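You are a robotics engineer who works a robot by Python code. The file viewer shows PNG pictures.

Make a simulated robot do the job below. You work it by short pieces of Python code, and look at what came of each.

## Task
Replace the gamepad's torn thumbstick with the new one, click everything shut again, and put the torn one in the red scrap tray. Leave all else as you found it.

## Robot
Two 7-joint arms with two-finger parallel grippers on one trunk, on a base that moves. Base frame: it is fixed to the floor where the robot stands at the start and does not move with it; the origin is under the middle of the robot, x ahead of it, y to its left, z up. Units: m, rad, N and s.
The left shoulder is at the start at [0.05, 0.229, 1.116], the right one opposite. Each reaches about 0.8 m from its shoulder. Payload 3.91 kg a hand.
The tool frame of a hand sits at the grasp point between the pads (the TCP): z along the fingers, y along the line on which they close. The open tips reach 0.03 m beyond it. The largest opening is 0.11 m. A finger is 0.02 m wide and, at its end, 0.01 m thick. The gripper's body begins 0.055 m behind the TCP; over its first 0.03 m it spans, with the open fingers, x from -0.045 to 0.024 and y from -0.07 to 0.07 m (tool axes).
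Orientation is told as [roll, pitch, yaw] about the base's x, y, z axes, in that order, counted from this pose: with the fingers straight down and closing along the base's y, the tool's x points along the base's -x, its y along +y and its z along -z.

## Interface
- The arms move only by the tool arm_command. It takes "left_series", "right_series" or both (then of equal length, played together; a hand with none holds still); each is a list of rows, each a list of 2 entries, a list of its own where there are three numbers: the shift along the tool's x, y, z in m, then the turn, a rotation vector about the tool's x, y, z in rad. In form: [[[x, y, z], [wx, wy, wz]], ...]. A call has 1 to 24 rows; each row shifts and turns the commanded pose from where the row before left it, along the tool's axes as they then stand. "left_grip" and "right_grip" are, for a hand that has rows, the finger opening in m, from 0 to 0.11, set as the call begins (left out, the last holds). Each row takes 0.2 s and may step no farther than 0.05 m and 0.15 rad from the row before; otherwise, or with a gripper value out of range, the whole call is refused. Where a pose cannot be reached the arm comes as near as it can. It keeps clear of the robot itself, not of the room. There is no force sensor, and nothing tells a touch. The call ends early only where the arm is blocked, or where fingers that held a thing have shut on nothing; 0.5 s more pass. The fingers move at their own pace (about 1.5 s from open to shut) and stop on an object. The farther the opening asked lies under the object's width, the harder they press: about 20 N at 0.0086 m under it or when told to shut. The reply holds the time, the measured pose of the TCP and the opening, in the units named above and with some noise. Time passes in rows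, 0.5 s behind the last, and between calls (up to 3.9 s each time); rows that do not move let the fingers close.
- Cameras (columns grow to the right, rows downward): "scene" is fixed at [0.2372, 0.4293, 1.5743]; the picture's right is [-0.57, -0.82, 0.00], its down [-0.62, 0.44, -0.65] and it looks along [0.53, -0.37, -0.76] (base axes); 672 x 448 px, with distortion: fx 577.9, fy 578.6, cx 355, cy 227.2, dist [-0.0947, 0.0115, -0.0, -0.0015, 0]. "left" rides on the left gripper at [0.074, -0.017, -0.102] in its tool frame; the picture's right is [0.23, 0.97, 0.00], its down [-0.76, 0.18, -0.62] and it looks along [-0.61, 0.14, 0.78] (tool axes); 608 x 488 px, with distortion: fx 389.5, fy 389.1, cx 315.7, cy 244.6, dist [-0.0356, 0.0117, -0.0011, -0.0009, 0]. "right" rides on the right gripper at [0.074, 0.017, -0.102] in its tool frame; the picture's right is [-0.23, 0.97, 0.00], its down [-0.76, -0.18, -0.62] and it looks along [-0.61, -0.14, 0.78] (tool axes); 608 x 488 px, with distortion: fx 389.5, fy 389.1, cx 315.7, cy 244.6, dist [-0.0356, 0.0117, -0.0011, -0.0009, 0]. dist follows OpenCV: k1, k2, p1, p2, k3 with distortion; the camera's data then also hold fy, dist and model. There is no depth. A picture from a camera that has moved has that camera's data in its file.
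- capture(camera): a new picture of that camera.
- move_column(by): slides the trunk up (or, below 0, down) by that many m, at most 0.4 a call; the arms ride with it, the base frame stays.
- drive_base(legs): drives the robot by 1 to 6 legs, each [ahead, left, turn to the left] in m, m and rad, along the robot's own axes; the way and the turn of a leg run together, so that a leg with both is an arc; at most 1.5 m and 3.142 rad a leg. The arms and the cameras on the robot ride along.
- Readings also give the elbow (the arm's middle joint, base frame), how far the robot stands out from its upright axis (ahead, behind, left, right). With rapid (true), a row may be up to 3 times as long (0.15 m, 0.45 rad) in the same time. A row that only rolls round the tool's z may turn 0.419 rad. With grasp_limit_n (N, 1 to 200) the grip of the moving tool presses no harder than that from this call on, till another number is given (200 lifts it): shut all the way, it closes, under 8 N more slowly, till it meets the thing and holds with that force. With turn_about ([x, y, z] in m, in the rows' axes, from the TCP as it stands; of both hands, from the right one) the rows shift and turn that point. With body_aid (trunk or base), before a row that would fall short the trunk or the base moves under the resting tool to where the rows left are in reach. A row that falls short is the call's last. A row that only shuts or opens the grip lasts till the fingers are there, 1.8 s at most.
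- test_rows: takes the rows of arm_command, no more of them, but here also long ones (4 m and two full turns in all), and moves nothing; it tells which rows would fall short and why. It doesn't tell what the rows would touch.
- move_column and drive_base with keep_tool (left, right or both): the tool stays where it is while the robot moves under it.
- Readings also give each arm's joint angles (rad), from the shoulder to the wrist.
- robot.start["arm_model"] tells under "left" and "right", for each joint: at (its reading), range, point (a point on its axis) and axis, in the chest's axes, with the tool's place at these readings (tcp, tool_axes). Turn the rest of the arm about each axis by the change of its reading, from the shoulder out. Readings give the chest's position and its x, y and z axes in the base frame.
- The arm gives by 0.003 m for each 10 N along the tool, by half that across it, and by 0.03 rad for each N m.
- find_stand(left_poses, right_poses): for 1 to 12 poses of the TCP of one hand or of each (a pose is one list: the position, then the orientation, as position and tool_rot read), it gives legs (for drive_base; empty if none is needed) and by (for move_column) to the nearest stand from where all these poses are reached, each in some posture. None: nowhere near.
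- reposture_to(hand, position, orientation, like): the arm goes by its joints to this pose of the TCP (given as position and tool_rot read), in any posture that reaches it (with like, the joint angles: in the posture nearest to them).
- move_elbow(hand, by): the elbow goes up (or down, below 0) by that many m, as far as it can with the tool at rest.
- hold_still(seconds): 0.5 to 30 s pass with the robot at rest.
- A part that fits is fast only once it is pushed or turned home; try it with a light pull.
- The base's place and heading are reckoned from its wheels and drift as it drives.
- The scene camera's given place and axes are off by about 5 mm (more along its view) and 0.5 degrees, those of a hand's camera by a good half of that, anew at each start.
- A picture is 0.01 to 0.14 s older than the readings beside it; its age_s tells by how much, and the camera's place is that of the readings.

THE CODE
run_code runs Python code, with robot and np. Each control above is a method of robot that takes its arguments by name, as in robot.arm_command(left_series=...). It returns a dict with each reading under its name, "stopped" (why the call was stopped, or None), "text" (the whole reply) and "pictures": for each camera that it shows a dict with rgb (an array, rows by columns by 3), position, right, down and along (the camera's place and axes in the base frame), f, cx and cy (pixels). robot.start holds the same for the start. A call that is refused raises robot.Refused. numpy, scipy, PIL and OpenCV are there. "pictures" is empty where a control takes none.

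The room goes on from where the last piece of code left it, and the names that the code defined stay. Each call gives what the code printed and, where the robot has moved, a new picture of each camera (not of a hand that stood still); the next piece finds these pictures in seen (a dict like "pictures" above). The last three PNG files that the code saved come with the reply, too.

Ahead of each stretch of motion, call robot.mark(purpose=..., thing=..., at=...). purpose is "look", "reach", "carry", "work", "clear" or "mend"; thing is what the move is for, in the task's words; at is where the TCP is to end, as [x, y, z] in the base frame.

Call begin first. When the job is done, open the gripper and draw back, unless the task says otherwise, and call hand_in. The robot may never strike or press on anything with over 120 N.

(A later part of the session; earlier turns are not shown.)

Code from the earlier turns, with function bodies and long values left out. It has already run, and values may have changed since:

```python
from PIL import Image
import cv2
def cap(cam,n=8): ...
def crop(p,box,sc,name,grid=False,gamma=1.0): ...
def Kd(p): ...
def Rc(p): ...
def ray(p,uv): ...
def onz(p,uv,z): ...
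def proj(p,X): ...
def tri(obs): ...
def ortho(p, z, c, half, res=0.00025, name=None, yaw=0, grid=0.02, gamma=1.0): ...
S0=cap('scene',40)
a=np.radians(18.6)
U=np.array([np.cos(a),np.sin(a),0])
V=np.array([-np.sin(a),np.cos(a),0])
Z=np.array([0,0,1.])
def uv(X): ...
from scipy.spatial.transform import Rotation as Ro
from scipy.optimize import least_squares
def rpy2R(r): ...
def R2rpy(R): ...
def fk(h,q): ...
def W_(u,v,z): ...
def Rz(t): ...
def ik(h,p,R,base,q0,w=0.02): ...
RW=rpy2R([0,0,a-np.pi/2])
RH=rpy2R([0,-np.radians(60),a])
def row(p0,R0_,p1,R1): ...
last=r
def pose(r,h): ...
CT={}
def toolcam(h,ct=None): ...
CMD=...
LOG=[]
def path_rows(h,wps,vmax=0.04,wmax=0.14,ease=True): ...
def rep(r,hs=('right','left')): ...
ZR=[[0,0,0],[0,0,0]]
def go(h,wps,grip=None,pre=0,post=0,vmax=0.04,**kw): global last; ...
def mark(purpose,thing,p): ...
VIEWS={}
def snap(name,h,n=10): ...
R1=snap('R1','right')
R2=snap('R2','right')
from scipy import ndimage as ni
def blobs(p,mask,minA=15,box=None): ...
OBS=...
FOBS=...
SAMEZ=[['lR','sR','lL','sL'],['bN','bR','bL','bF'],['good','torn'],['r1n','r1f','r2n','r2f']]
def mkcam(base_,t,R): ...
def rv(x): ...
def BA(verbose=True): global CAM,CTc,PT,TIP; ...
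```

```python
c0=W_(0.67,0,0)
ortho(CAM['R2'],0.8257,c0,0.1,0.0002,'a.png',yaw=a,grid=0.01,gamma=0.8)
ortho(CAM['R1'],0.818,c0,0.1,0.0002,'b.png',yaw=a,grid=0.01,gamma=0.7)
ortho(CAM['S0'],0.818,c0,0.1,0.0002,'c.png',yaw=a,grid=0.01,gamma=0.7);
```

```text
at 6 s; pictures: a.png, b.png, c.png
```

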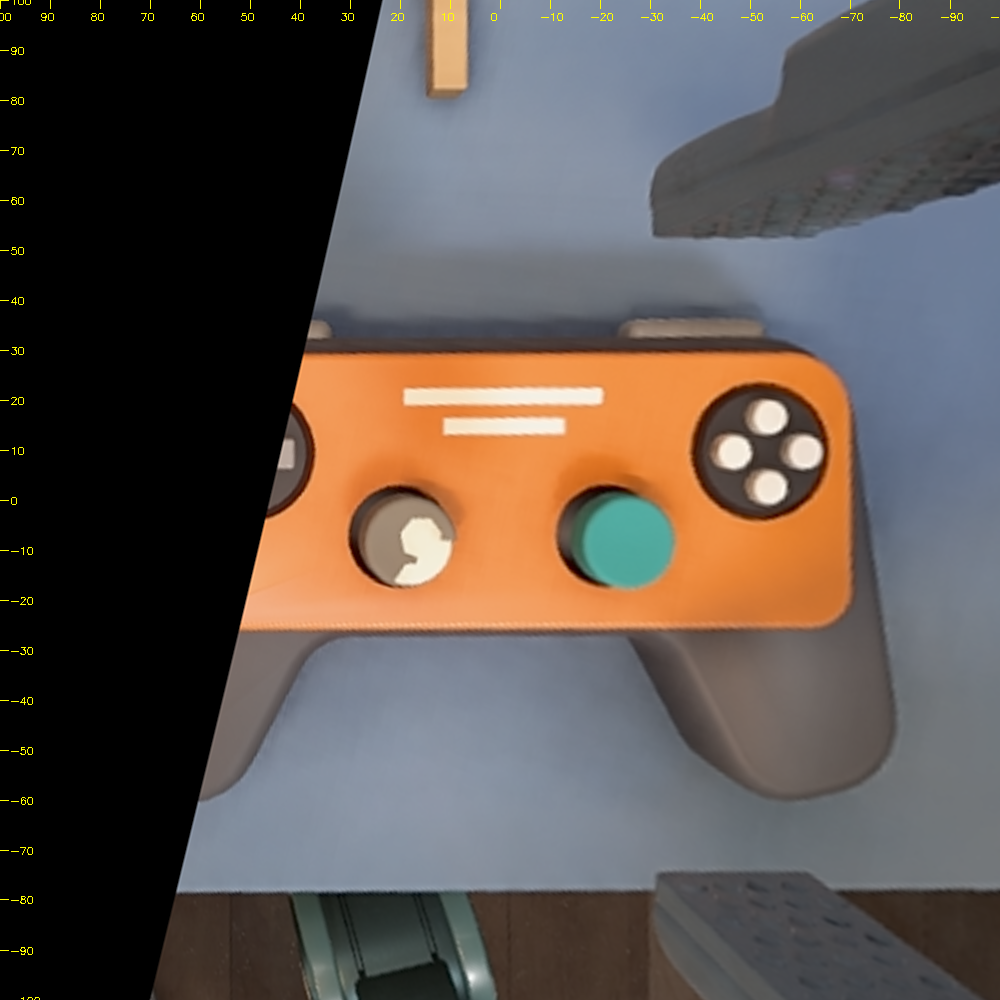

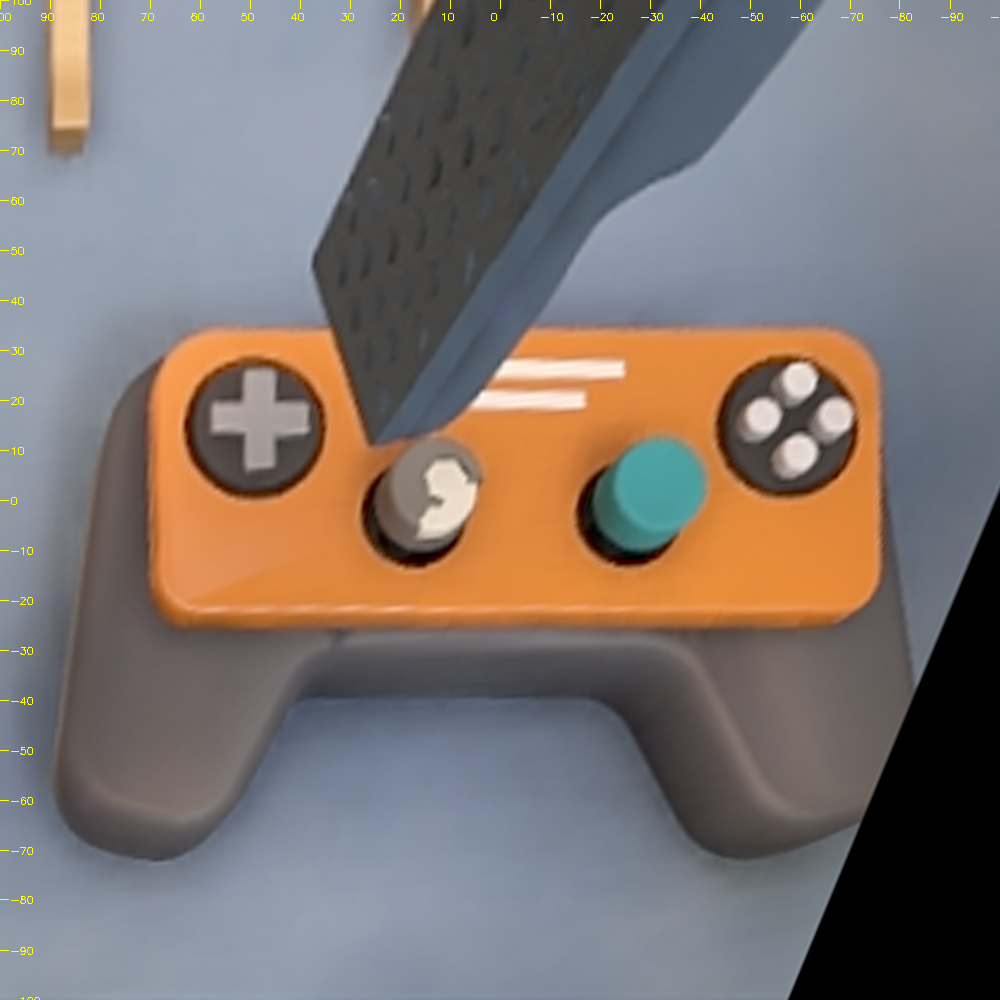

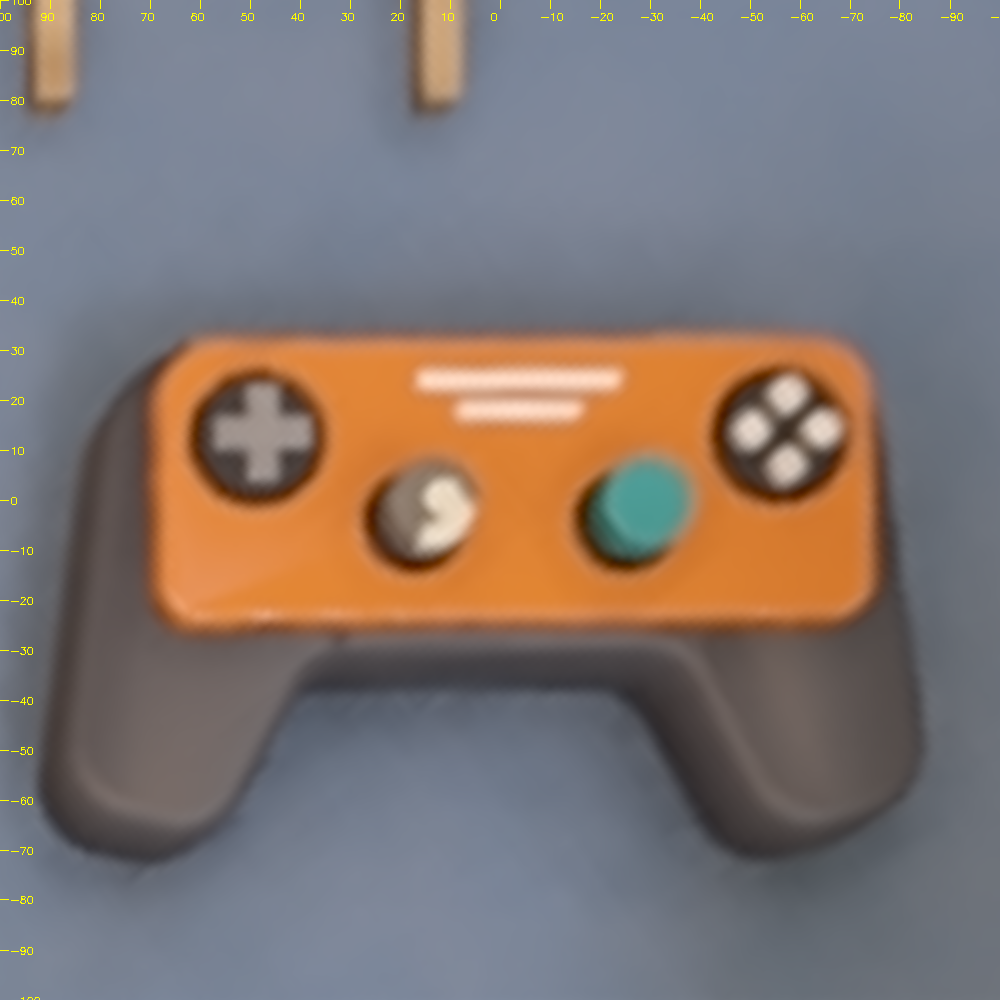

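```python
base=[0.1642,0.0885,0.634]
def wfk(h,q):
    p,R,pts=fk(h,q);Rb=Rz(base[2]);c=np.array([base[0],base[1],1.116]);return Rb@p+c,Rb@R,pts@Rb.T+c
qs=np.array(last['left_joint angles'])
for q0 in ([1.03,-0.1,-1.77,1.6,0,-1.4,1.6],[1.5,-0.1,-2,1.6,-2.6,1.4,-1.2]):
    qh,e,el=ik('left',W_(0.609,0,0.835),RH,base,np.array(q0));print('hold',qh,e,uv(el))
    q,e,el=ik('left',W_(0.56,0.01,0.89),RH,base,np.array(q0));print(q,e,uv(el))
    for t in np.linspace(0,1,9):
        p,R,pts=wfk('left',qs+(q-qs)*t);print(uv(p),uv(R[:,2]),uv(pts[3]))
print(robot.test_rows(left_series=[row(*CMD['left'],W_(0.56,0.01,0.89),RH)])['text'])
```

```text
hold [ 1.0336 -0.0923 -1.7728  1.7109 -0.0275 -1.5384  1.6142] 4.090670945528709e-05 [0.4255 0.2987 0.9565]
[ 1.0748 -0.0684 -1.7264  1.9715  0.0164 -1.7678  1.581 ] 0.00010896664044955363 [0.4307 0.3079 0.9677]
[0.3995 0.3879 0.9716] [ 0.0003  0.0002 -1.    ] [0.1604 0.5346 1.27  ]
[0.4433 0.3651 0.9738] [ 0.3438 -0.4408 -0.8292] [0.107  0.5583 1.2018]
[0.4998 0.3617 0.9966] [ 0.6861 -0.5899 -0.4258] [0.0862 0.5661 1.1178]
[0.5534 0.3694 1.0077] [ 0.8875 -0.4575 -0.0556] [0.1023 0.5582 1.0329]
[0.6031 0.3537 0.9902] [ 0.9693 -0.2314  0.0829] [0.1516 0.5347 0.9626]
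[0.6426 0.2874 0.9561] [ 0.9948 -0.1016 -0.0105] [0.2238 0.4964 0.9185]
[0.6517 0.1793 0.9251] [ 0.9713 -0.1025 -0.2148] [0.3043 0.4443 0.9064]
[0.6182 0.0724 0.9031] [ 0.9039 -0.1108 -0.4131] [0.3776 0.3805 0.925 ]
[0.56  0.01  0.889] [ 0.866 -0.    -0.5  ] [0.4307 0.3079 0.9667]
hold [ 1.4388 -0.2465 -2.0966  1.7115 -2.8199  1.4732 -1.0902] 9.70849122749912e-05 [0.4685 0.266  1.068 ]
[ 1.5387 -0.2098 -2.0028  1.972  -2.7335  1.6619 -1.0717] 0.00011903549566859183 [0.4716 0.2775 1.099 ]
[0.3995 0.3879 0.9716] [ 0.0003  0.0002 -1.    ] [0.1604 0.5346 1.27  ]
[0.3949 0.4429 0.9473] [ 0.1033 -0.0466 -0.9936] [0.101  0.5582 1.198 ]
[0.403  0.4482 0.8993] [ 0.164  -0.1295 -0.9779] [0.0869 0.5662 1.1078]
[0.4365 0.4043 0.8522] [ 0.1916 -0.2147 -0.9577] [0.1219 0.5585 1.0231]
[0.4844 0.3237 0.8278] [ 0.2039 -0.254  -0.9455] [0.1963 0.5346 0.9659]
[0.5259 0.2267 0.83  ] [ 0.2476 -0.2141 -0.9449] [0.2901 0.4934 0.9494]
[0.5491 0.1343 0.8477] [ 0.3813 -0.1069 -0.9182] [0.3795 0.4351 0.9744]
[0.5571 0.0609 0.8686] [ 0.6159 -0.0018 -0.7878] [0.4441 0.3616 1.0301]
[0.56  0.01  0.889] [ 0.866 -0.    -0.5  ] [0.4716 0.2775 1.098 ]
left hand would fall short: row 1 (row 1: joint 1, 2, 4 at its end (1 is at the shoulder); short by 0.233 m and 0.611 rad; another posture of the arm reaches the last pose; with body_aid the robot looks for a place from which the rows are in reach)
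at 6 s; pictures: scene
```

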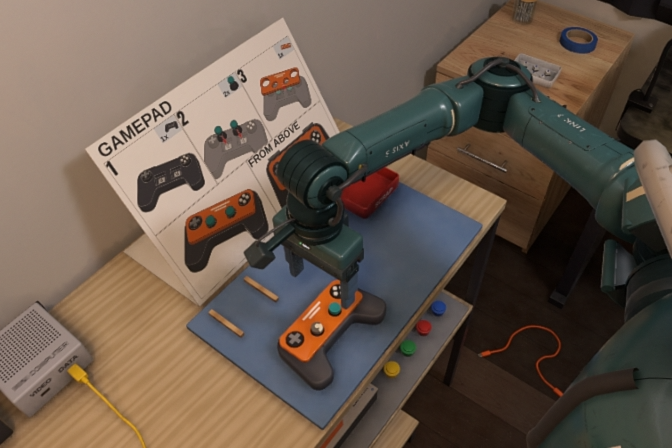

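```python
pp=W_(0.535,0.09,0.885)
q,e,el=ik('left',pp,RH,base,np.array([1.03,0.1,-1.72,2.0,0,-1.6,1.6]));print(q,e,uv(el))
dmin=1
for t in np.linspace(0,1,21):
    p,R,pts=wfk('left',qs+(q-qs)*t)
    for y in (-0.07,0.07):
        for z in (0.03,-0.06):
            X=uv(p+R@[0,y,z]);dmin=min(dmin,np.linalg.norm(X-np.clip(X,[0.6,-0.05,0.9],[0.74,0.02,1.2])),np.linalg.norm(X-[0.687,0.075,1.04])-0.03)
print('clearance',dmin)
if dmin>0.04:
    mark('reach','gamepad',W_(0.609,0,0.842))
    r=robot.reposture_to(hand='left',position=list(map(float,pp)),orientation=list(map(float,R2rpy(RH))),like=list(map(float,q)))
    last=r;CMD['left']=[pp,RH];rep(r);print(r['text'])
    L1=snap('L1','left')
```

```text
[ 1.0668  0.206  -1.7562  2.2285 -0.0458 -1.7556  1.5798] 5.805083494183952e-05 [0.403  0.3884 0.9653]
clearance 0.035480540519226424
at 6 s; pictures: none, as the robot has not moved
```

```python
pp=W_(0.525,0.10,0.88)
q,e,el=ik('left',pp,RH,base,np.array([1.03,0.1,-1.72,2.0,0,-1.6,1.6]));print(q,e,uv(el))
mark('reach','gamepad',W_(0.609,0,0.842))
r=robot.reposture_to(hand='left',position=list(map(float,pp)),orientation=list(map(float,R2rpy(RH))),like=list(map(float,q)))
last=r;CMD['left']=[pp,RH];rep(r);print(r['text'])
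L1=snap('L1','left')
```

```text
[ 1.057   0.2426 -1.7828  2.2666 -0.0746 -1.7605  1.5917] 7.006923472303322e-05 [0.3963 0.3981 0.9631]
stopped None t 10.2 chest z 1.1156
right uvz [ 0.6702 -0.0054  0.9307] err mm [0.2 0.6 0.7] rot err mrad [-3.   6.   4.2] grip 0.0801 [1.464, 0.775, -1.421, 1.829, -1.623, 1.665, -0.218]
left uvz [0.5233 0.1005 0.88  ] err mm [-1.7  0.5  0. ] rot err mrad [2.  4.2 3.8] grip 0.1101 [0.99, 0.253, -1.731, 2.271, -0.113, -1.763, 1.522]
t: 10.2
left_position: [0.4639, 0.2622, 0.88]
left_tool_rot: [0.004, -1.043, 0.325]
left_gripper_width: 0.1101
left_joint angles: [0.99, 0.253, -1.731, 2.271, -0.113, -1.763, 1.522]
left_elbow: [0.2387, 0.498, 0.9437]
right_position: [0.6369, 0.2086, 0.9307]
right_tool_rot: [-0.006, -0.003, -1.242]
right_gripper_width: 0.0801
right_joint angles: [1.464, 0.775, -1.421, 1.829, -1.623, 1.665, -0.218]
right_elbow: [0.6512, -0.0909, 1.094]
trunk travel left (down, up): [-0.336, 0.167]
robot x, y, heading: [0.1642, 0.0879, 0.634]
stands out: [0.513, 0.295, 0.352, 0.496]
chest position: [0.1647, 0.0893, 1.1156]
chest axes: [[0.805, 0.5933, -0.0001], [-0.5933, 0.805, 0.0], [0.0, 0.0001, 1.0]]
at 10 s; pictures: scene, left
```

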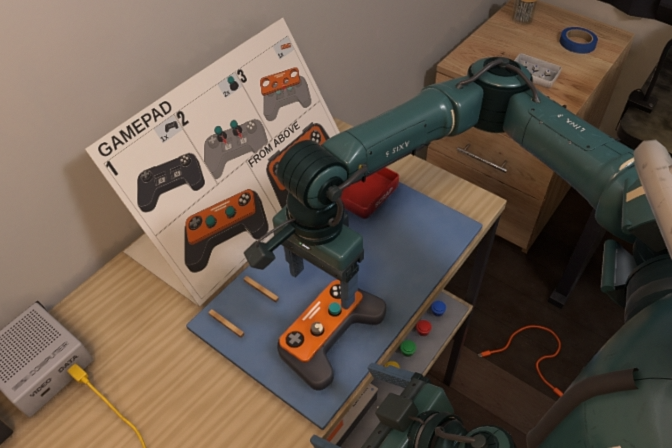

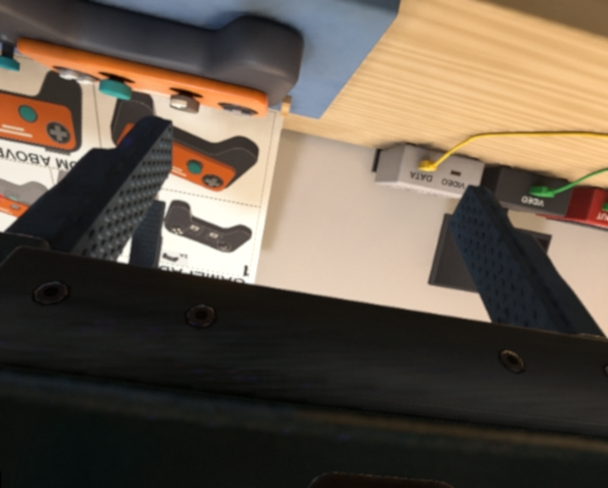

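```python
def plane(p,o,e1,e2,r1,r2,res,name=None,grid=0.005,gamma=0.7,marks=()):
    # columns along e1 from r1[0] to r1[1], rows along e2 from r2[0] to r2[1]
    n1=int(abs(r1[1]-r1[0])/res);n2=int(abs(r2[1]-r2[0])/res)
    s1=np.sign(r1[1]-r1[0]);s2=np.sign(r2[1]-r2[0])
    A,B=np.meshgrid(r1[0]+s1*np.arange(n1)*res,r2[0]+s2*np.arange(n2)*res)
    P=o+A.reshape(-1,1)*e1+B.reshape(-1,1)*e2
    Q=(P-p['position'])@Rc(p)
    x=Q[:,0]/Q[:,2];y=Q[:,1]/Q[:,2];k1,k2,p1,p2,k3=p['dist'];r=x*x+y*y
    xd=x*(1+k1*r+k2*r*r)+2*p1*x*y+p2*(r+2*x*x);yd=y*(1+k1*r+k2*r*r)+p1*(r+2*y*y)+2*p2*x*y
    im=cv2.remap(p['rgb'].astype(np.float32),(xd*p['f']+p['cx']).reshape(n2,n1).astype(np.float32),(yd*p['fy']+p['cy']).reshape(n2,n1).astype(np.float32),cv2.INTER_CUBIC)
    im=(255*(np.clip(im,0,255)/255)**gamma).astype(np.uint8)
    if grid:
        for g in np.arange(np.ceil(min(r1)/grid),max(r1)/grid)*grid:
            k=int(round(abs(g-r1[0])/res));cv2.line(im,(k,0),(k,8),(255,255,0),1);cv2.putText(im,'%d'%round(g*1000),(k-10,20),0,0.35,(255,255,0),1)
        for g in np.arange(np.ceil(min(r2)/grid),max(r2)/grid)*grid:
            k=int(round(abs(g-r2[0])/res));cv2.line(im,(0,k),(8,k),(255,255,0),1);cv2.putText(im,'%d'%round(g*1000),(10,k+4),0,0.35,(255,255,0),1)
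    for m in marks:
        cv2.circle(im,(int(round(abs(m[0]-r1[0])/res)),int(round(abs(m[1]-r2[0])/res))),int(round(m[2]/res)),(0,255,0),1)
    if name: Image.fromarray(im).save(name)
    return im
def front(p,u,vr,zr,res,name=None,**k): return plane(p,u*U,V,Z,vr,zr,res,name,**k)
def top(p,z,vr,ur,res,name=None,**k): return plane(p,z*Z,V,U,vr,ur,res,name,**k)
crop(L1,(0,0,310,200),4,'a.png',grid=10,gamma=0.6)
crop(L1,(370,0,520,250),4,'b.png',grid=10,gamma=0.6)
front(L1,0.644,(0.11,-0.13),(0.86,0.76),0.0002,'c.png',grid=0.01);
```

```text
at 10 s; pictures: a.png, b.png, c.png
```

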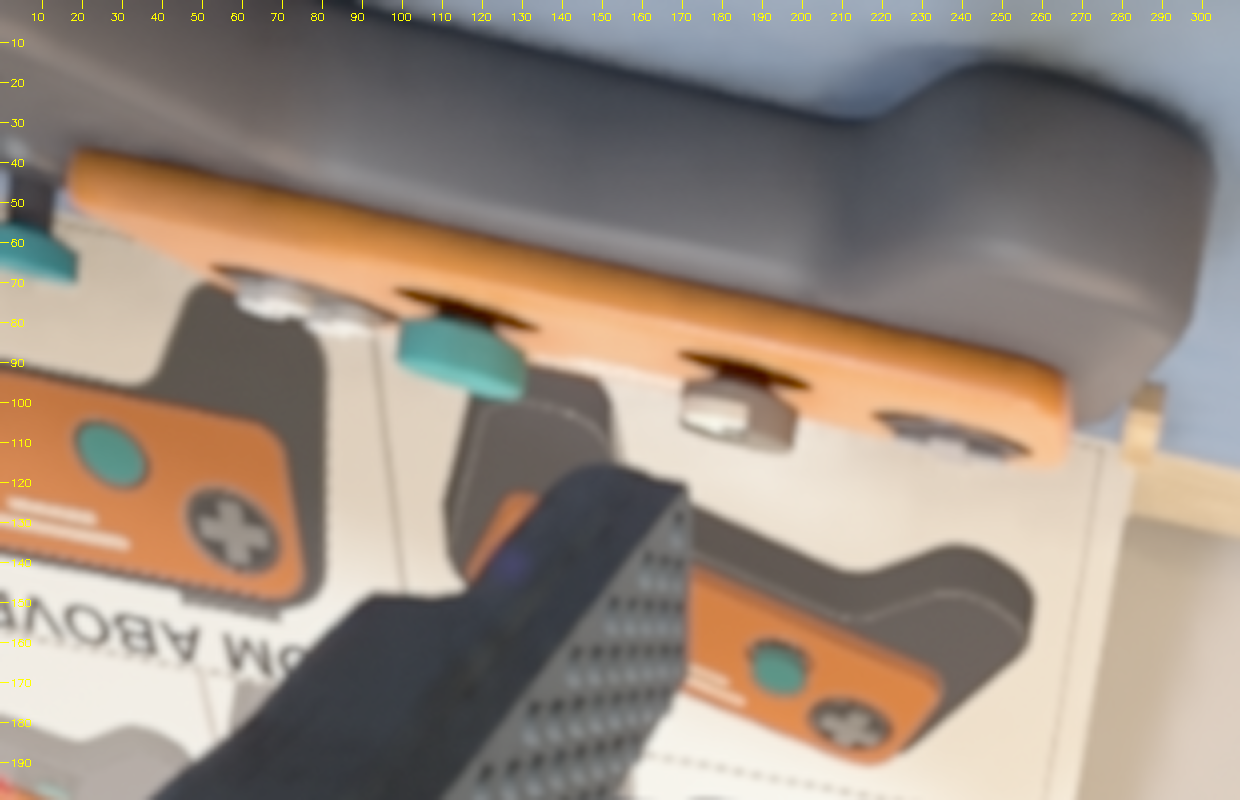

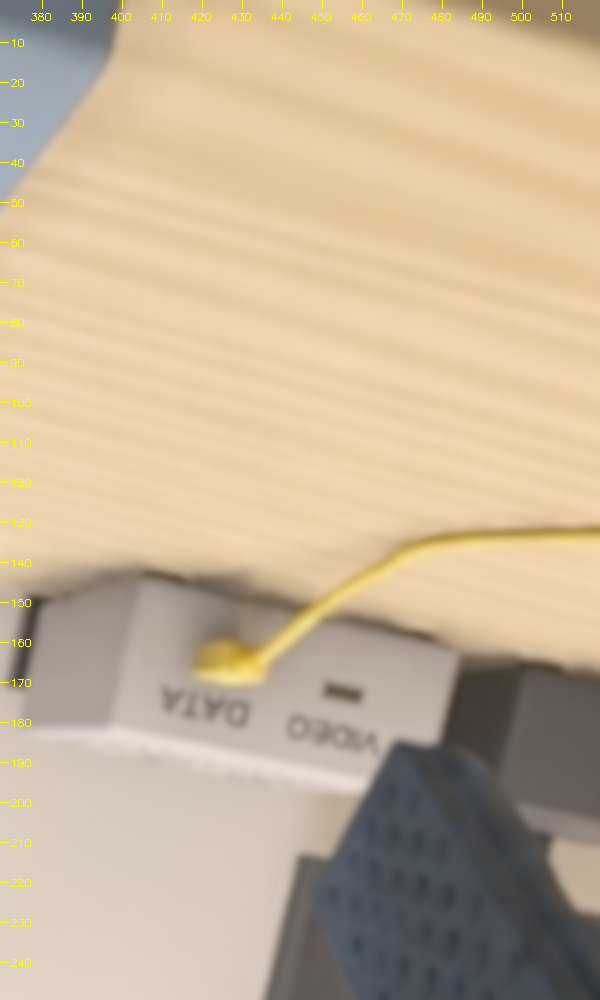

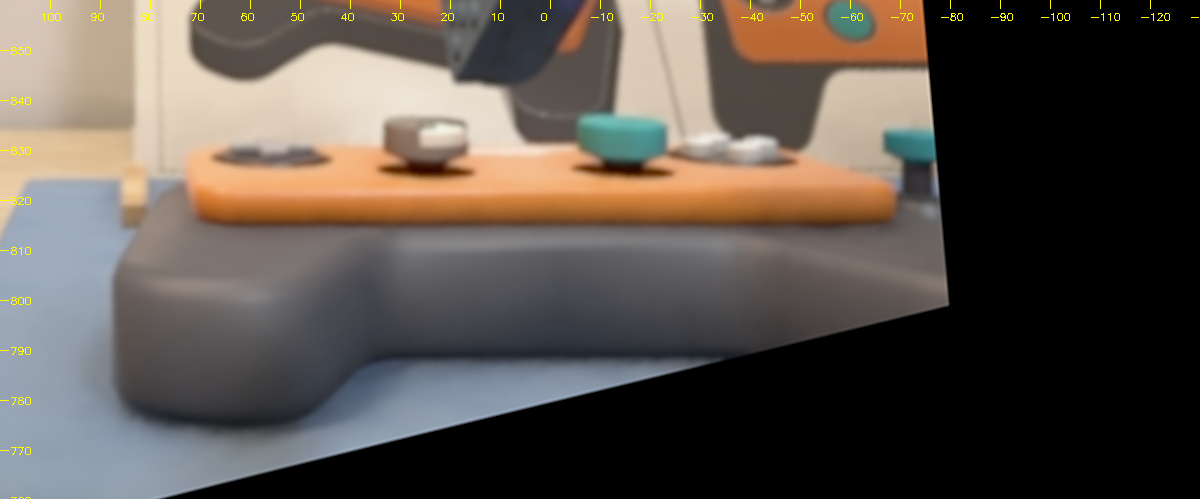

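```python
fp=lambda p,u,v,z: tuple(proj(p,W_(u,v/1000,z/1000))[0])
OBS['L1']=dict(good=fp(L1,0.644,-14.4,835.5),torn=fp(L1,0.644,24.8,835.5),matc=(397,14.5),dpad=fp(L1,0.644,55.5,830.8))
FOBS['left']=[((1,-1,0.11),(171.8,121)),((-1,-1,0.11),(171.3,169)),((1,1,0.11),(468,184.3)),((-1,1,0.11),(447.3,223))]
BA()
front(CAM['L1'],0.644,(0.10,-0.08),(0.85,0.77),0.00015,'a.png',grid=0.005);
front(CAM['L1'],0.612,(0.10,-0.08),(0.85,0.77),0.00015,'b.png',grid=0.005);
print(uv(CAM['L1']['position']))
```

```text
cost 19.74427637492311 mount [-4.9544  1.7475  2.9821  1.7582  0.9751  2.856  -4.7829 -0.0883  1.8953  1.4741  1.1931  4.1498 -0.4743 -0.5631]
R1 [ 0.1 -0.2  0.1 -0.1 -0.2 -0.2]
R2 [-0.2  0.4  0.1  0.2  0.1  0.2]
S0 [ 1.7  2.  -2.2  4.9 11.7  4.8]
L1 [ 0.1 -0.2 -0.2 -0.   0.2 -0.2]
bF [ 0.6864 -0.0514  0.8301] [0.6 0.6 1. ]
bL [ 0.6795 -0.0444  0.8301] [0.6 0.6 1. ]
bN [ 0.6725 -0.0515  0.8301] [0.6 0.6 1. ]
bR [ 0.6796 -0.0584  0.8301] [0.6 0.6 1. ]
dpad [0.6802 0.0513 0.8283] [0.7 0.5 0.9]
good [ 0.6628 -0.021   0.8357] [0.5 0.5 0.8]
lL [0.6904 0.0198 0.8268] [0.6 0.5 1. ]
lR [ 0.6907 -0.0198  0.8268] [0.6 0.5 1. ]
matc [0.5741 0.122  0.7907] [0.6 0.5 0.7]
r1f [0.8303 0.0039 0.7987] [2.  0.7 2.2]
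r1n [0.7608 0.0028 0.7987] [1.1 0.6 2.2]
r2f [0.83   0.083  0.7987] [1.9 0.8 2.2]
r2n [0.761  0.0828 0.7987] [1.5 0.6 2.2]
sL [0.6846 0.0119 0.8268] [0.5 0.5 1. ]
sR [ 0.6846 -0.0123  0.8268] [0.6 0.5 1. ]
torn [0.6627 0.0208 0.8356] [0.5 0.4 0.8]
R1 {'bN': 0.2, 'bR': 0.2, 'bL': 0.2, 'bF': 0.1, 'lR': 0.1, 'sR': 0.1, 'good': 0.4, 'torn': 0.5, 'r1f': 0.2, 'r2n': 0.1, 'r2f': 0.3, 'matc': 0.2, 'dpad': 0.4}
R2 {'bN': 0.1, 'bR': 0.1, 'bL': 0.0, 'bF': 0.0, 'lR': 0.0, 'sR': 0.1, 'lL': 0.2, 'sL': 0.1, 'good': 0.3, 'torn': 0.3, 'r1n': 0.1}
S0 {'bN': 0.3, 'bR': 0.2, 'bL': 0.2, 'bF': 0.2, 'lR': 0.0, 'sR': 0.2, 'lL': 0.6, 'sL': 0.4, 'good': 0.4, 'torn': 0.2, 'r1n': 0.3, 'r1f': 0.3, 'r2n': 0.2, 'r2f': 0.4, 'matc': 0.7, 'dpad': 0.3}
L1 {'good': 0.1, 'torn': 0.3, 'matc': 0.0, 'dpad': 0.2}
right [0.3 0.2 0.3 0.1 0.5 0.1 0.5 0.7]
left [0.3 0.4 0.3 0.5]
[0.4023 0.0821 0.8712]
at 10 s; pictures: a.png, b.png
```

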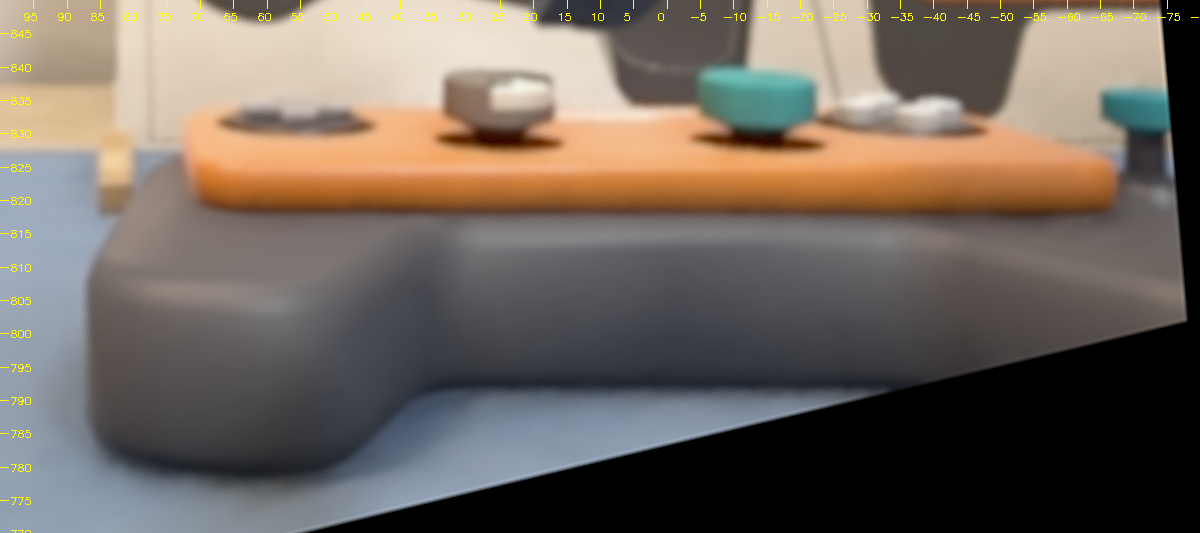

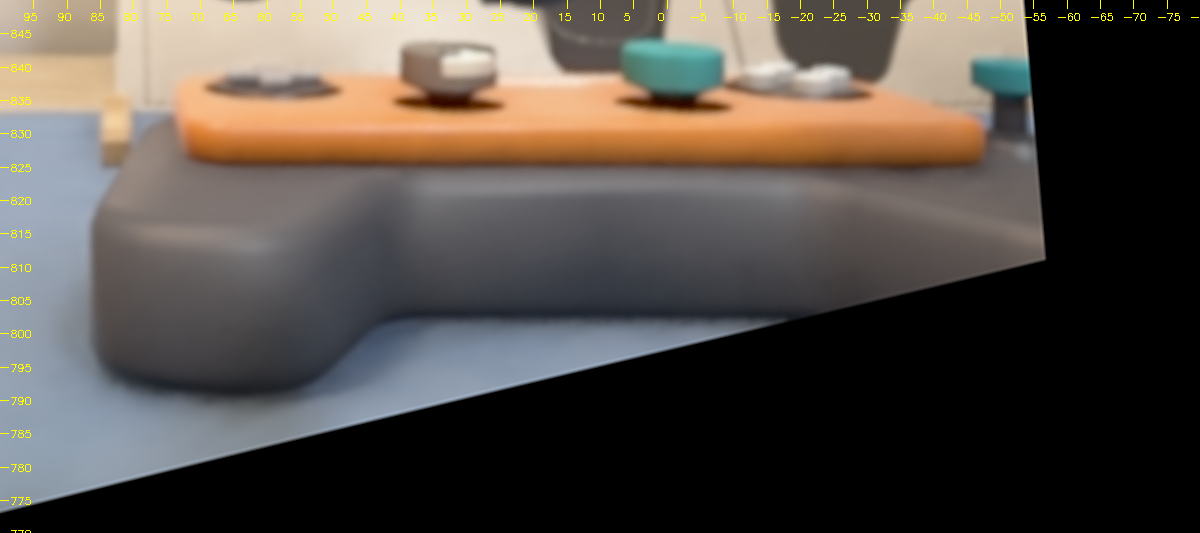

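```python
def go2(wl,wr,gl=None,gr=None,prel=0,prer=0,**kw):
    global last
    rl,el=path_rows('left',wl);rr,er=path_rows('right',wr)
    rl=[ZR]*prel+rl;rr=[ZR]*prer+rr;n=max(len(rl),len(rr));rl+=[ZR]*(n-len(rl));rr+=[ZR]*(n-len(rr))
    if gl is not None: kw['left_grip']=gl
    if gr is not None: kw['right_grip']=gr
    r=robot.arm_command(left_series=rl,right_series=rr,**kw);CMD['left']=el;CMD['right']=er;last=r
    LOG.append((r,{k:[x.copy() for x in v] for k,v in CMD.items()}));rep(r)
    if r['stopped']: print(r['text'])
    return r
wl=[(W_(0.575,0.02,0.866),RH,0.03),(W_(0.600,0.001,0.855),RH,0.02),(W_(0.609,0,0.8465),RH,0.008)]
wr=[(W_(0.6715,-0.0005,0.873),RW,0.015)]
t=robot.test_rows(left_series=path_rows('left',wl)[0])['text'];print(t)
if 'every row' in t:
    mark('reach','gamepad and its faceplate',W_(0.609,0,0.842))
    r=go2(wl,wr,gr=0.072,prer=4)
    R3=snap('R3','right');L2=snap('L2','left');S2=cap('scene')
    crop(S2,(230,220,470,448),4,'a.png',gamma=0.7)
```

```text
every row is in reach
stopped None t 12.2 chest z 1.1153
right uvz [ 0.6727 -0.0003  0.873 ] err mm [1.2 0.2 0. ] rot err mrad [-3.   6.   4.2] grip 0.0722 [1.388, 0.756, -1.499, 1.794, -1.71, 1.55, -0.227]
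left uvz [0.6101 0.0015 0.8454] err mm [ 1.1  1.5 -1.1] rot err mrad [1.5 2.2 2. ] grip 0.1101 [0.965, -0.079, -1.684, 1.737, -0.079, -1.557, 1.508]
at 12 s; pictures: scene, right, left, a.png
```

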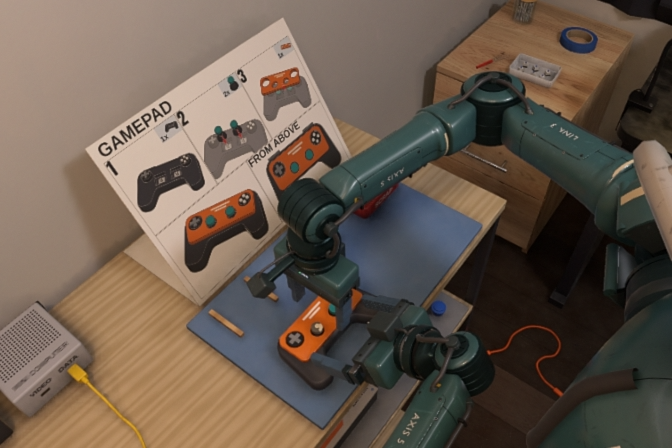

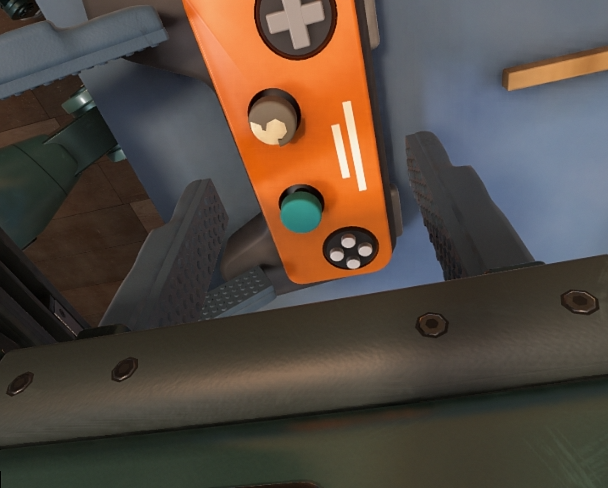

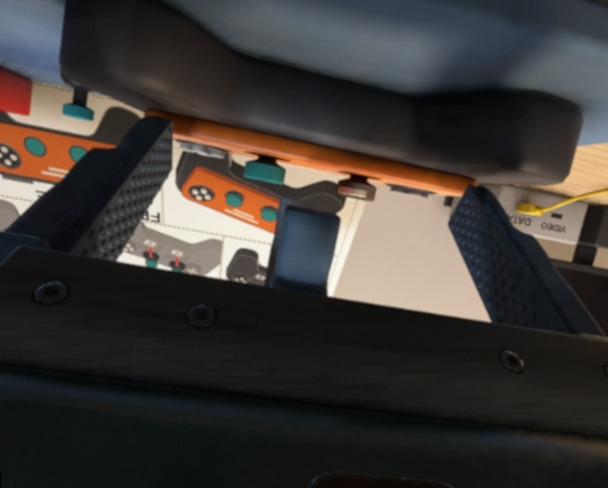

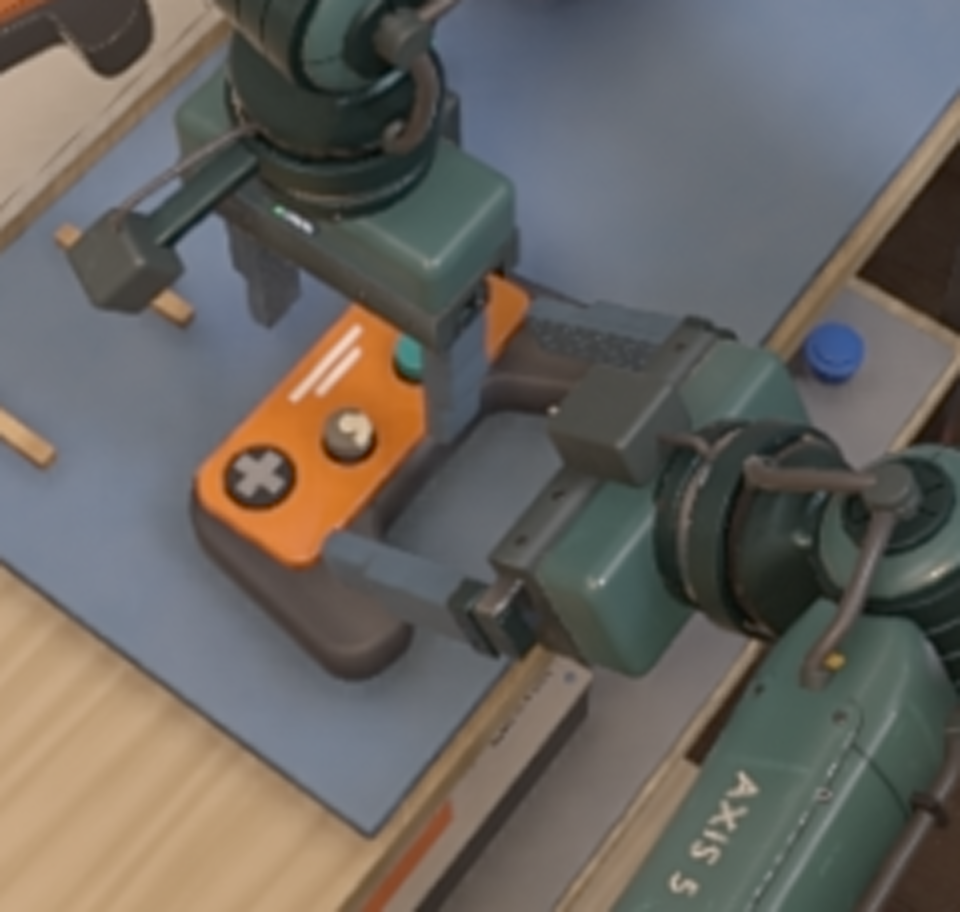

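```python
def cam(p,pose_=None):
    t,R=pose_ or p['meas'];c=CTc[p['hand']];q=mkcam(p,t+R@c[0],R@c[1]);q['tcp']=(t,R);return q
im=R3['rgb'];print(blobs(R3,(im[...,2]>120)&(im[...,0]>150),box=(240,0,390,280)))
top(cam(R3),0.8268,(0.08,-0.08),(0.72,0.61),0.000125,'a.png',gamma=0.9)
top(cam(R3),0.8357,(0.04,-0.04),(0.68,0.645),0.0001,'b.png',gamma=0.9,marks=[(0.0208,0.6627,0.009),(-0.021,0.6628,0.009)])
front(cam(L2),0.64,(0.08,-0.11),(0.865,0.78),0.00015,'c.png');
print(uv(cam(L2)['position']))
```

```text
[[ 295.23   20.   1506.  ]
 [ 354.21  145.38  731.  ]
 [ 269.2   131.15  568.  ]
 [ 340.34  151.06  434.  ]
 [ 348.    242.31  108.  ]
 [ 364.8   250.68  102.  ]
 [ 336.27  255.73   99.  ]
 [ 353.    263.72   93.  ]]
[ 0.4891 -0.0166  0.8366]
at 12 s; pictures: a.png, b.png, c.png
```

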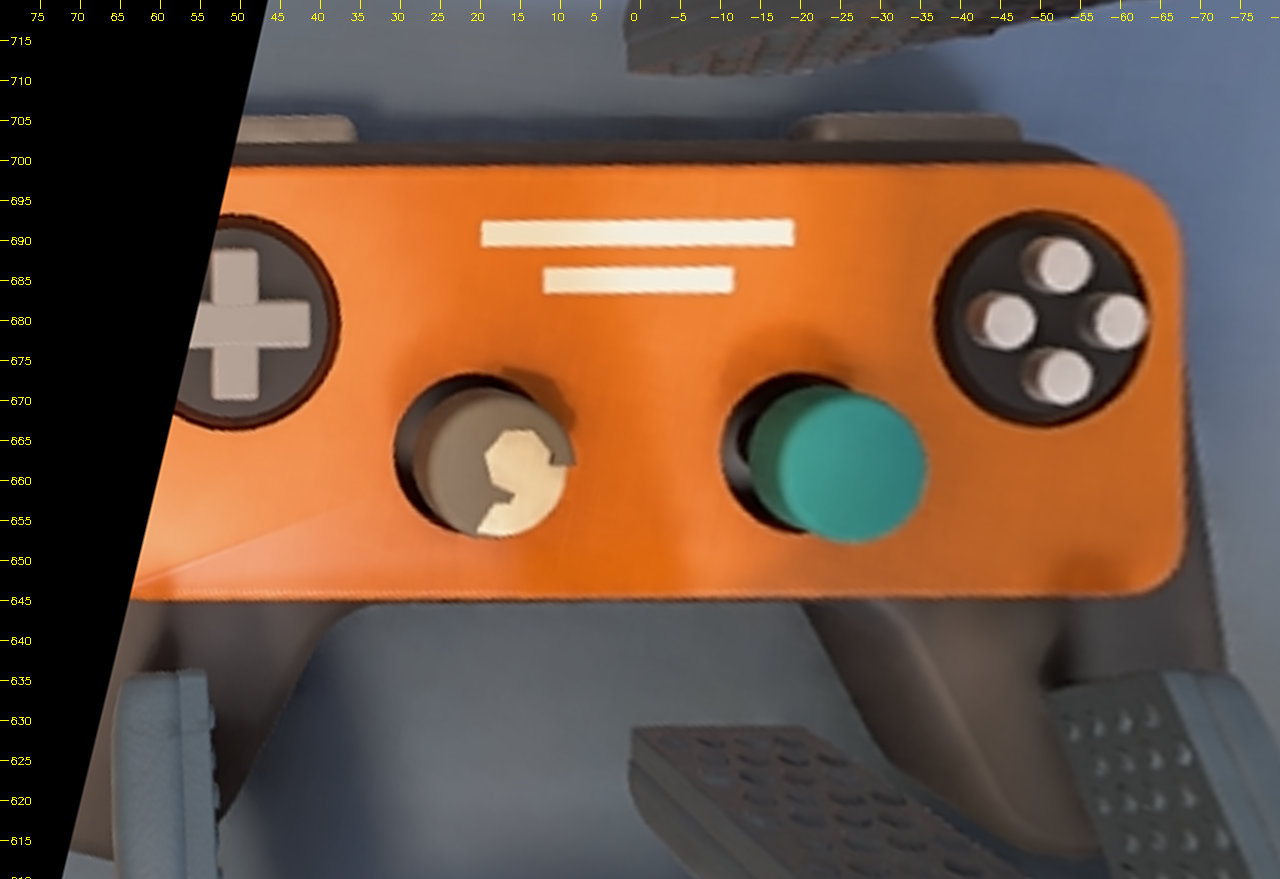

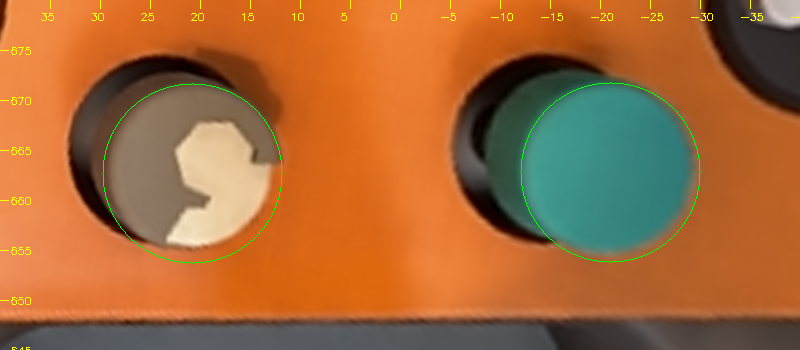

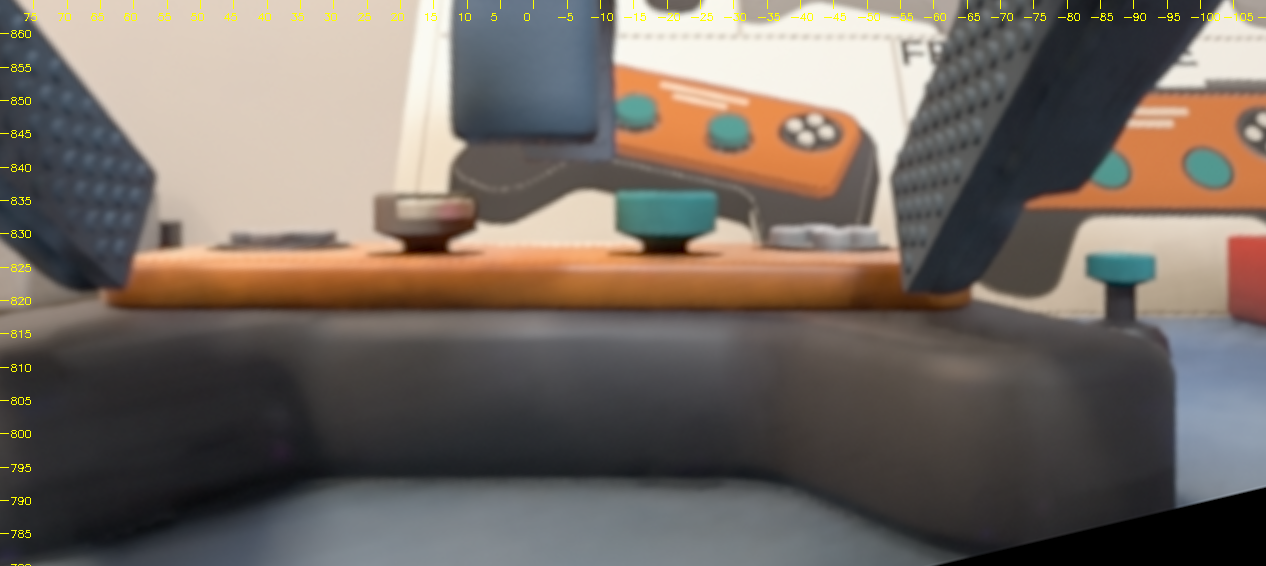

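```python
tp=lambda p,z,v,u: tuple(proj(p,W_(u/1000,v/1000,z))[0])
c=cam(R3);px=lambda X,Y: tp(c,0.8268,80-X*0.125,720-Y*0.125)
OBS['R3']=dict(bL=(348,242.3),bF=(364.8,250.7),bN=(336.3,255.7),bR=(353,263.7),lL=px(481,234.5),lR=px(794,232.5),sL=px(543,280.5),sR=px(733,279.5),dpad=px(235,324),good=tp(c,0.8357,-20.8,663.4),torn=tp(c,0.8357,20.7,663.4))
c=cam(L2)
OBS['L2']=dict(good=fp(c,0.64,80-666.5*.15,865-191*.15),torn=fp(c,0.64,80-424*.15,865-193*.15))
BA()
top(CAM['R3'],PT['lL'][2],(0.08,-0.08),(0.72,0.61),0.000125,'a.png',gamma=0.9);
```

```text
cost 29.499211239837322 mount [-4.9004  1.4042  2.7033 -0.2252  1.2183  2.0096 -4.6916 -0.1374  1.8789  1.061   0.4757  4.4339 -0.5828 -0.5566]
R1 [ 0.2 -0.3 -0.1 -0.2 -0.1 -0.1]
R2 [-0.2  0.4 -0.2  0.3  0.1  0.5]
S0 [ 1.3  0.6 -2.3  5.9 11.7  6.5]
L1 [ 0.1 -0.1 -0.1  0.1  0.1 -0.1]
R3 [-0.4  0.5  1.2 -0.2 -0.1 -0.4]
L2 [ 0.2 -0.4 -0.4  0.1  0.1 -0.1]
bF [ 0.6867 -0.0516  0.8293] [0.4 0.5 0.7]
bL [ 0.6797 -0.0446  0.8294] [0.4 0.5 0.7]
bN [ 0.6727 -0.0517  0.8293] [0.4 0.5 0.7]
bR [ 0.6798 -0.0585  0.8294] [0.4 0.5 0.7]
dpad [0.6794 0.0514 0.8287] [0.4 0.3 0.7]
good [ 0.6629 -0.021   0.8358] [0.4 0.4 0.6]
lL [0.6905 0.0198 0.8262] [0.4 0.4 0.8]
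lR [ 0.6908 -0.0199  0.8262] [0.4 0.4 0.8]
matc [0.5739 0.122  0.791 ] [0.5 0.4 0.6]
r1f [0.8305 0.0041 0.7981] [1.9 0.6 2. ]
r1n [0.7612 0.0029 0.7981] [1.  0.5 2. ]
r2f [0.8302 0.0832 0.7981] [1.8 0.7 2. ]
r2n [0.7612 0.0829 0.7981] [1.5 0.5 2. ]
sL [0.6847 0.0119 0.8262] [0.4 0.4 0.8]
sR [ 0.6848 -0.0123  0.8262] [0.4 0.4 0.8]
torn [0.6628 0.0209 0.8357] [0.4 0.3 0.6]
R1 {'bN': 0.1, 'bR': 0.2, 'bL': 0.2, 'bF': 0.1, 'lR': 0.1, 'sR': 0.2, 'good': 0.4, 'torn': 0.9, 'r1f': 0.2, 'r2n': 0.2, 'r2f': 0.3, 'matc': 0.2, 'dpad': 0.5}
R2 {'bN': 0.2, 'bR': 0.2, 'bL': 0.2, 'bF': 0.1, 'lR': 0.1, 'sR': 0.3, 'lL': 0.1, 'sL': 0.2, 'good': 0.6, 'torn': 0.4, 'r1n': 0.1}
S0 {'bN': 0.3, 'bR': 0.2, 'bL': 0.2, 'bF': 0.2, 'lR': 0.0, 'sR': 0.1, 'lL': 0.6, 'sL': 0.3, 'good': 0.4, 'torn': 0.4, 'r1n': 0.2, 'r1f': 0.3, 'r2n': 0.3, 'r2f': 0.4, 'matc': 0.7, 'dpad': 0.5}
L1 {'good': 0.1, 'torn': 0.5, 'matc': 0.0, 'dpad': 0.4}
R3 {'bL': 0.1, 'bF': 0.2, 'bN': 0.2, 'bR': 0.1, 'lL': 0.1, 'lR': 0.1, 'sL': 0.1, 'sR': 0.3, 'dpad': 0.3, 'good': 0.2, 'torn': 0.3}
L2 {'good': 0.3, 'torn': 0.2}
right [0.3 0.1 0.4 0.1 0.6 0.1 0.5 0.7]
left [0.2 0.5 0.3 0.4]
at 12 s; pictures: a.png
```

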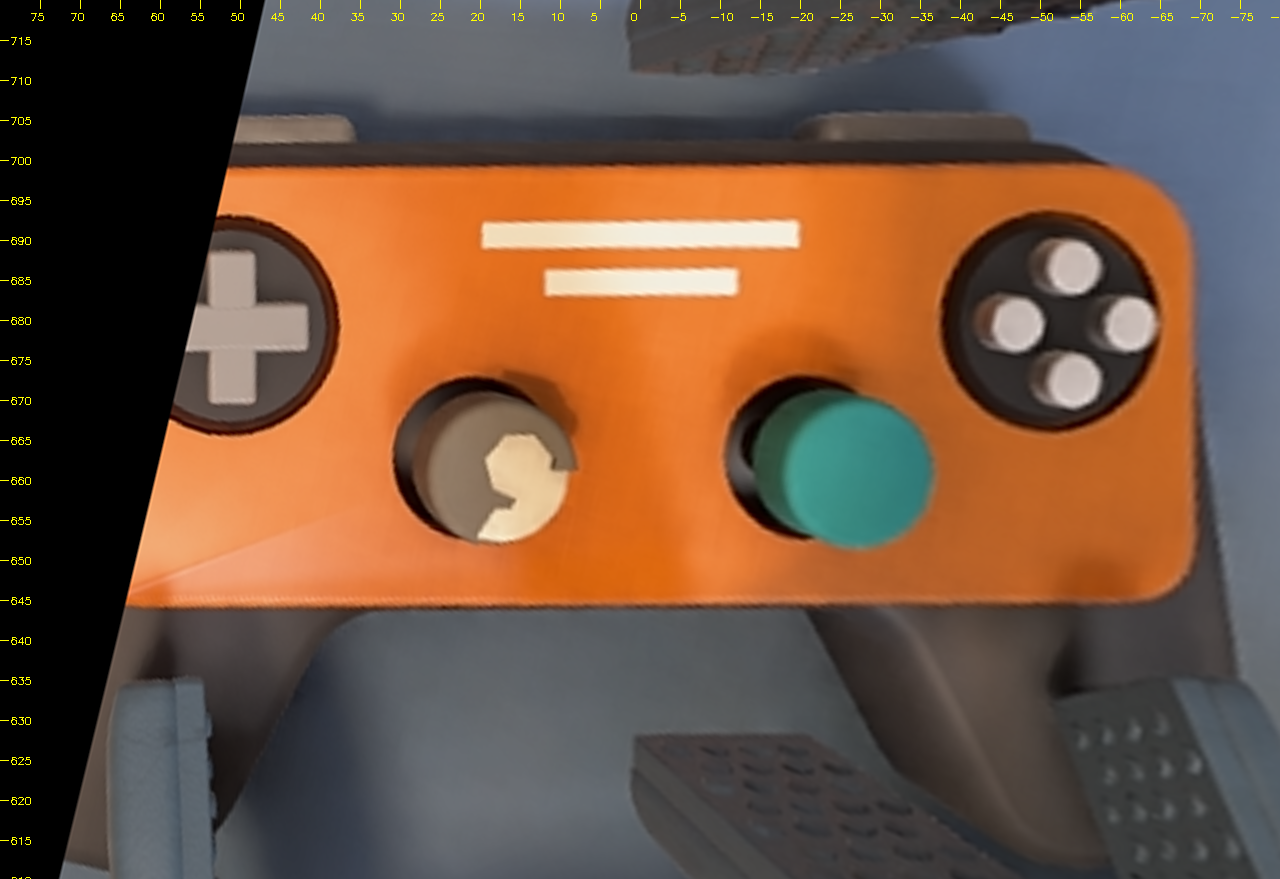

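```python
mark('reach','faceplate, with the gamepad held down',W_(0.6715,-0.0005,0.8497))
r=go2([(W_(0.609,0,0.8435),RH,0.003),(W_(0.610,0,0.8385),RH,0.002)],[(W_(0.6715,-0.0005,0.8497),RW,0.006)])
R4=snap('R4','right');L3=snap('L3','left')
front(cam(L3),0.64,(0.08,-0.08),(0.85,0.79),0.000125,'a.png');
top(cam(R4),0.8262,(0.08,-0.08),(0.72,0.61),0.000125,'b.png',gamma=0.9);
```

```text
stopped None t 13.4 chest z 1.1154
right uvz [ 0.6724 -0.0009  0.8499] err mm [ 0.9 -0.4  0.2] rot err mrad [-3.   4.   4.2] grip 0.0722 [1.346, 0.752, -1.52, 1.78, -1.751, 1.506, -0.234]
left uvz [ 0.6105 -0.0006  0.841 ] err mm [ 0.5 -0.6  2.5] rot err mrad [ 0.5 -5.8  2.2] grip 0.1101 [0.955, -0.084, -1.691, 1.717, -0.094, -1.543, 1.515]
at 13 s; pictures: scene, right, left, a.png, b.png
```

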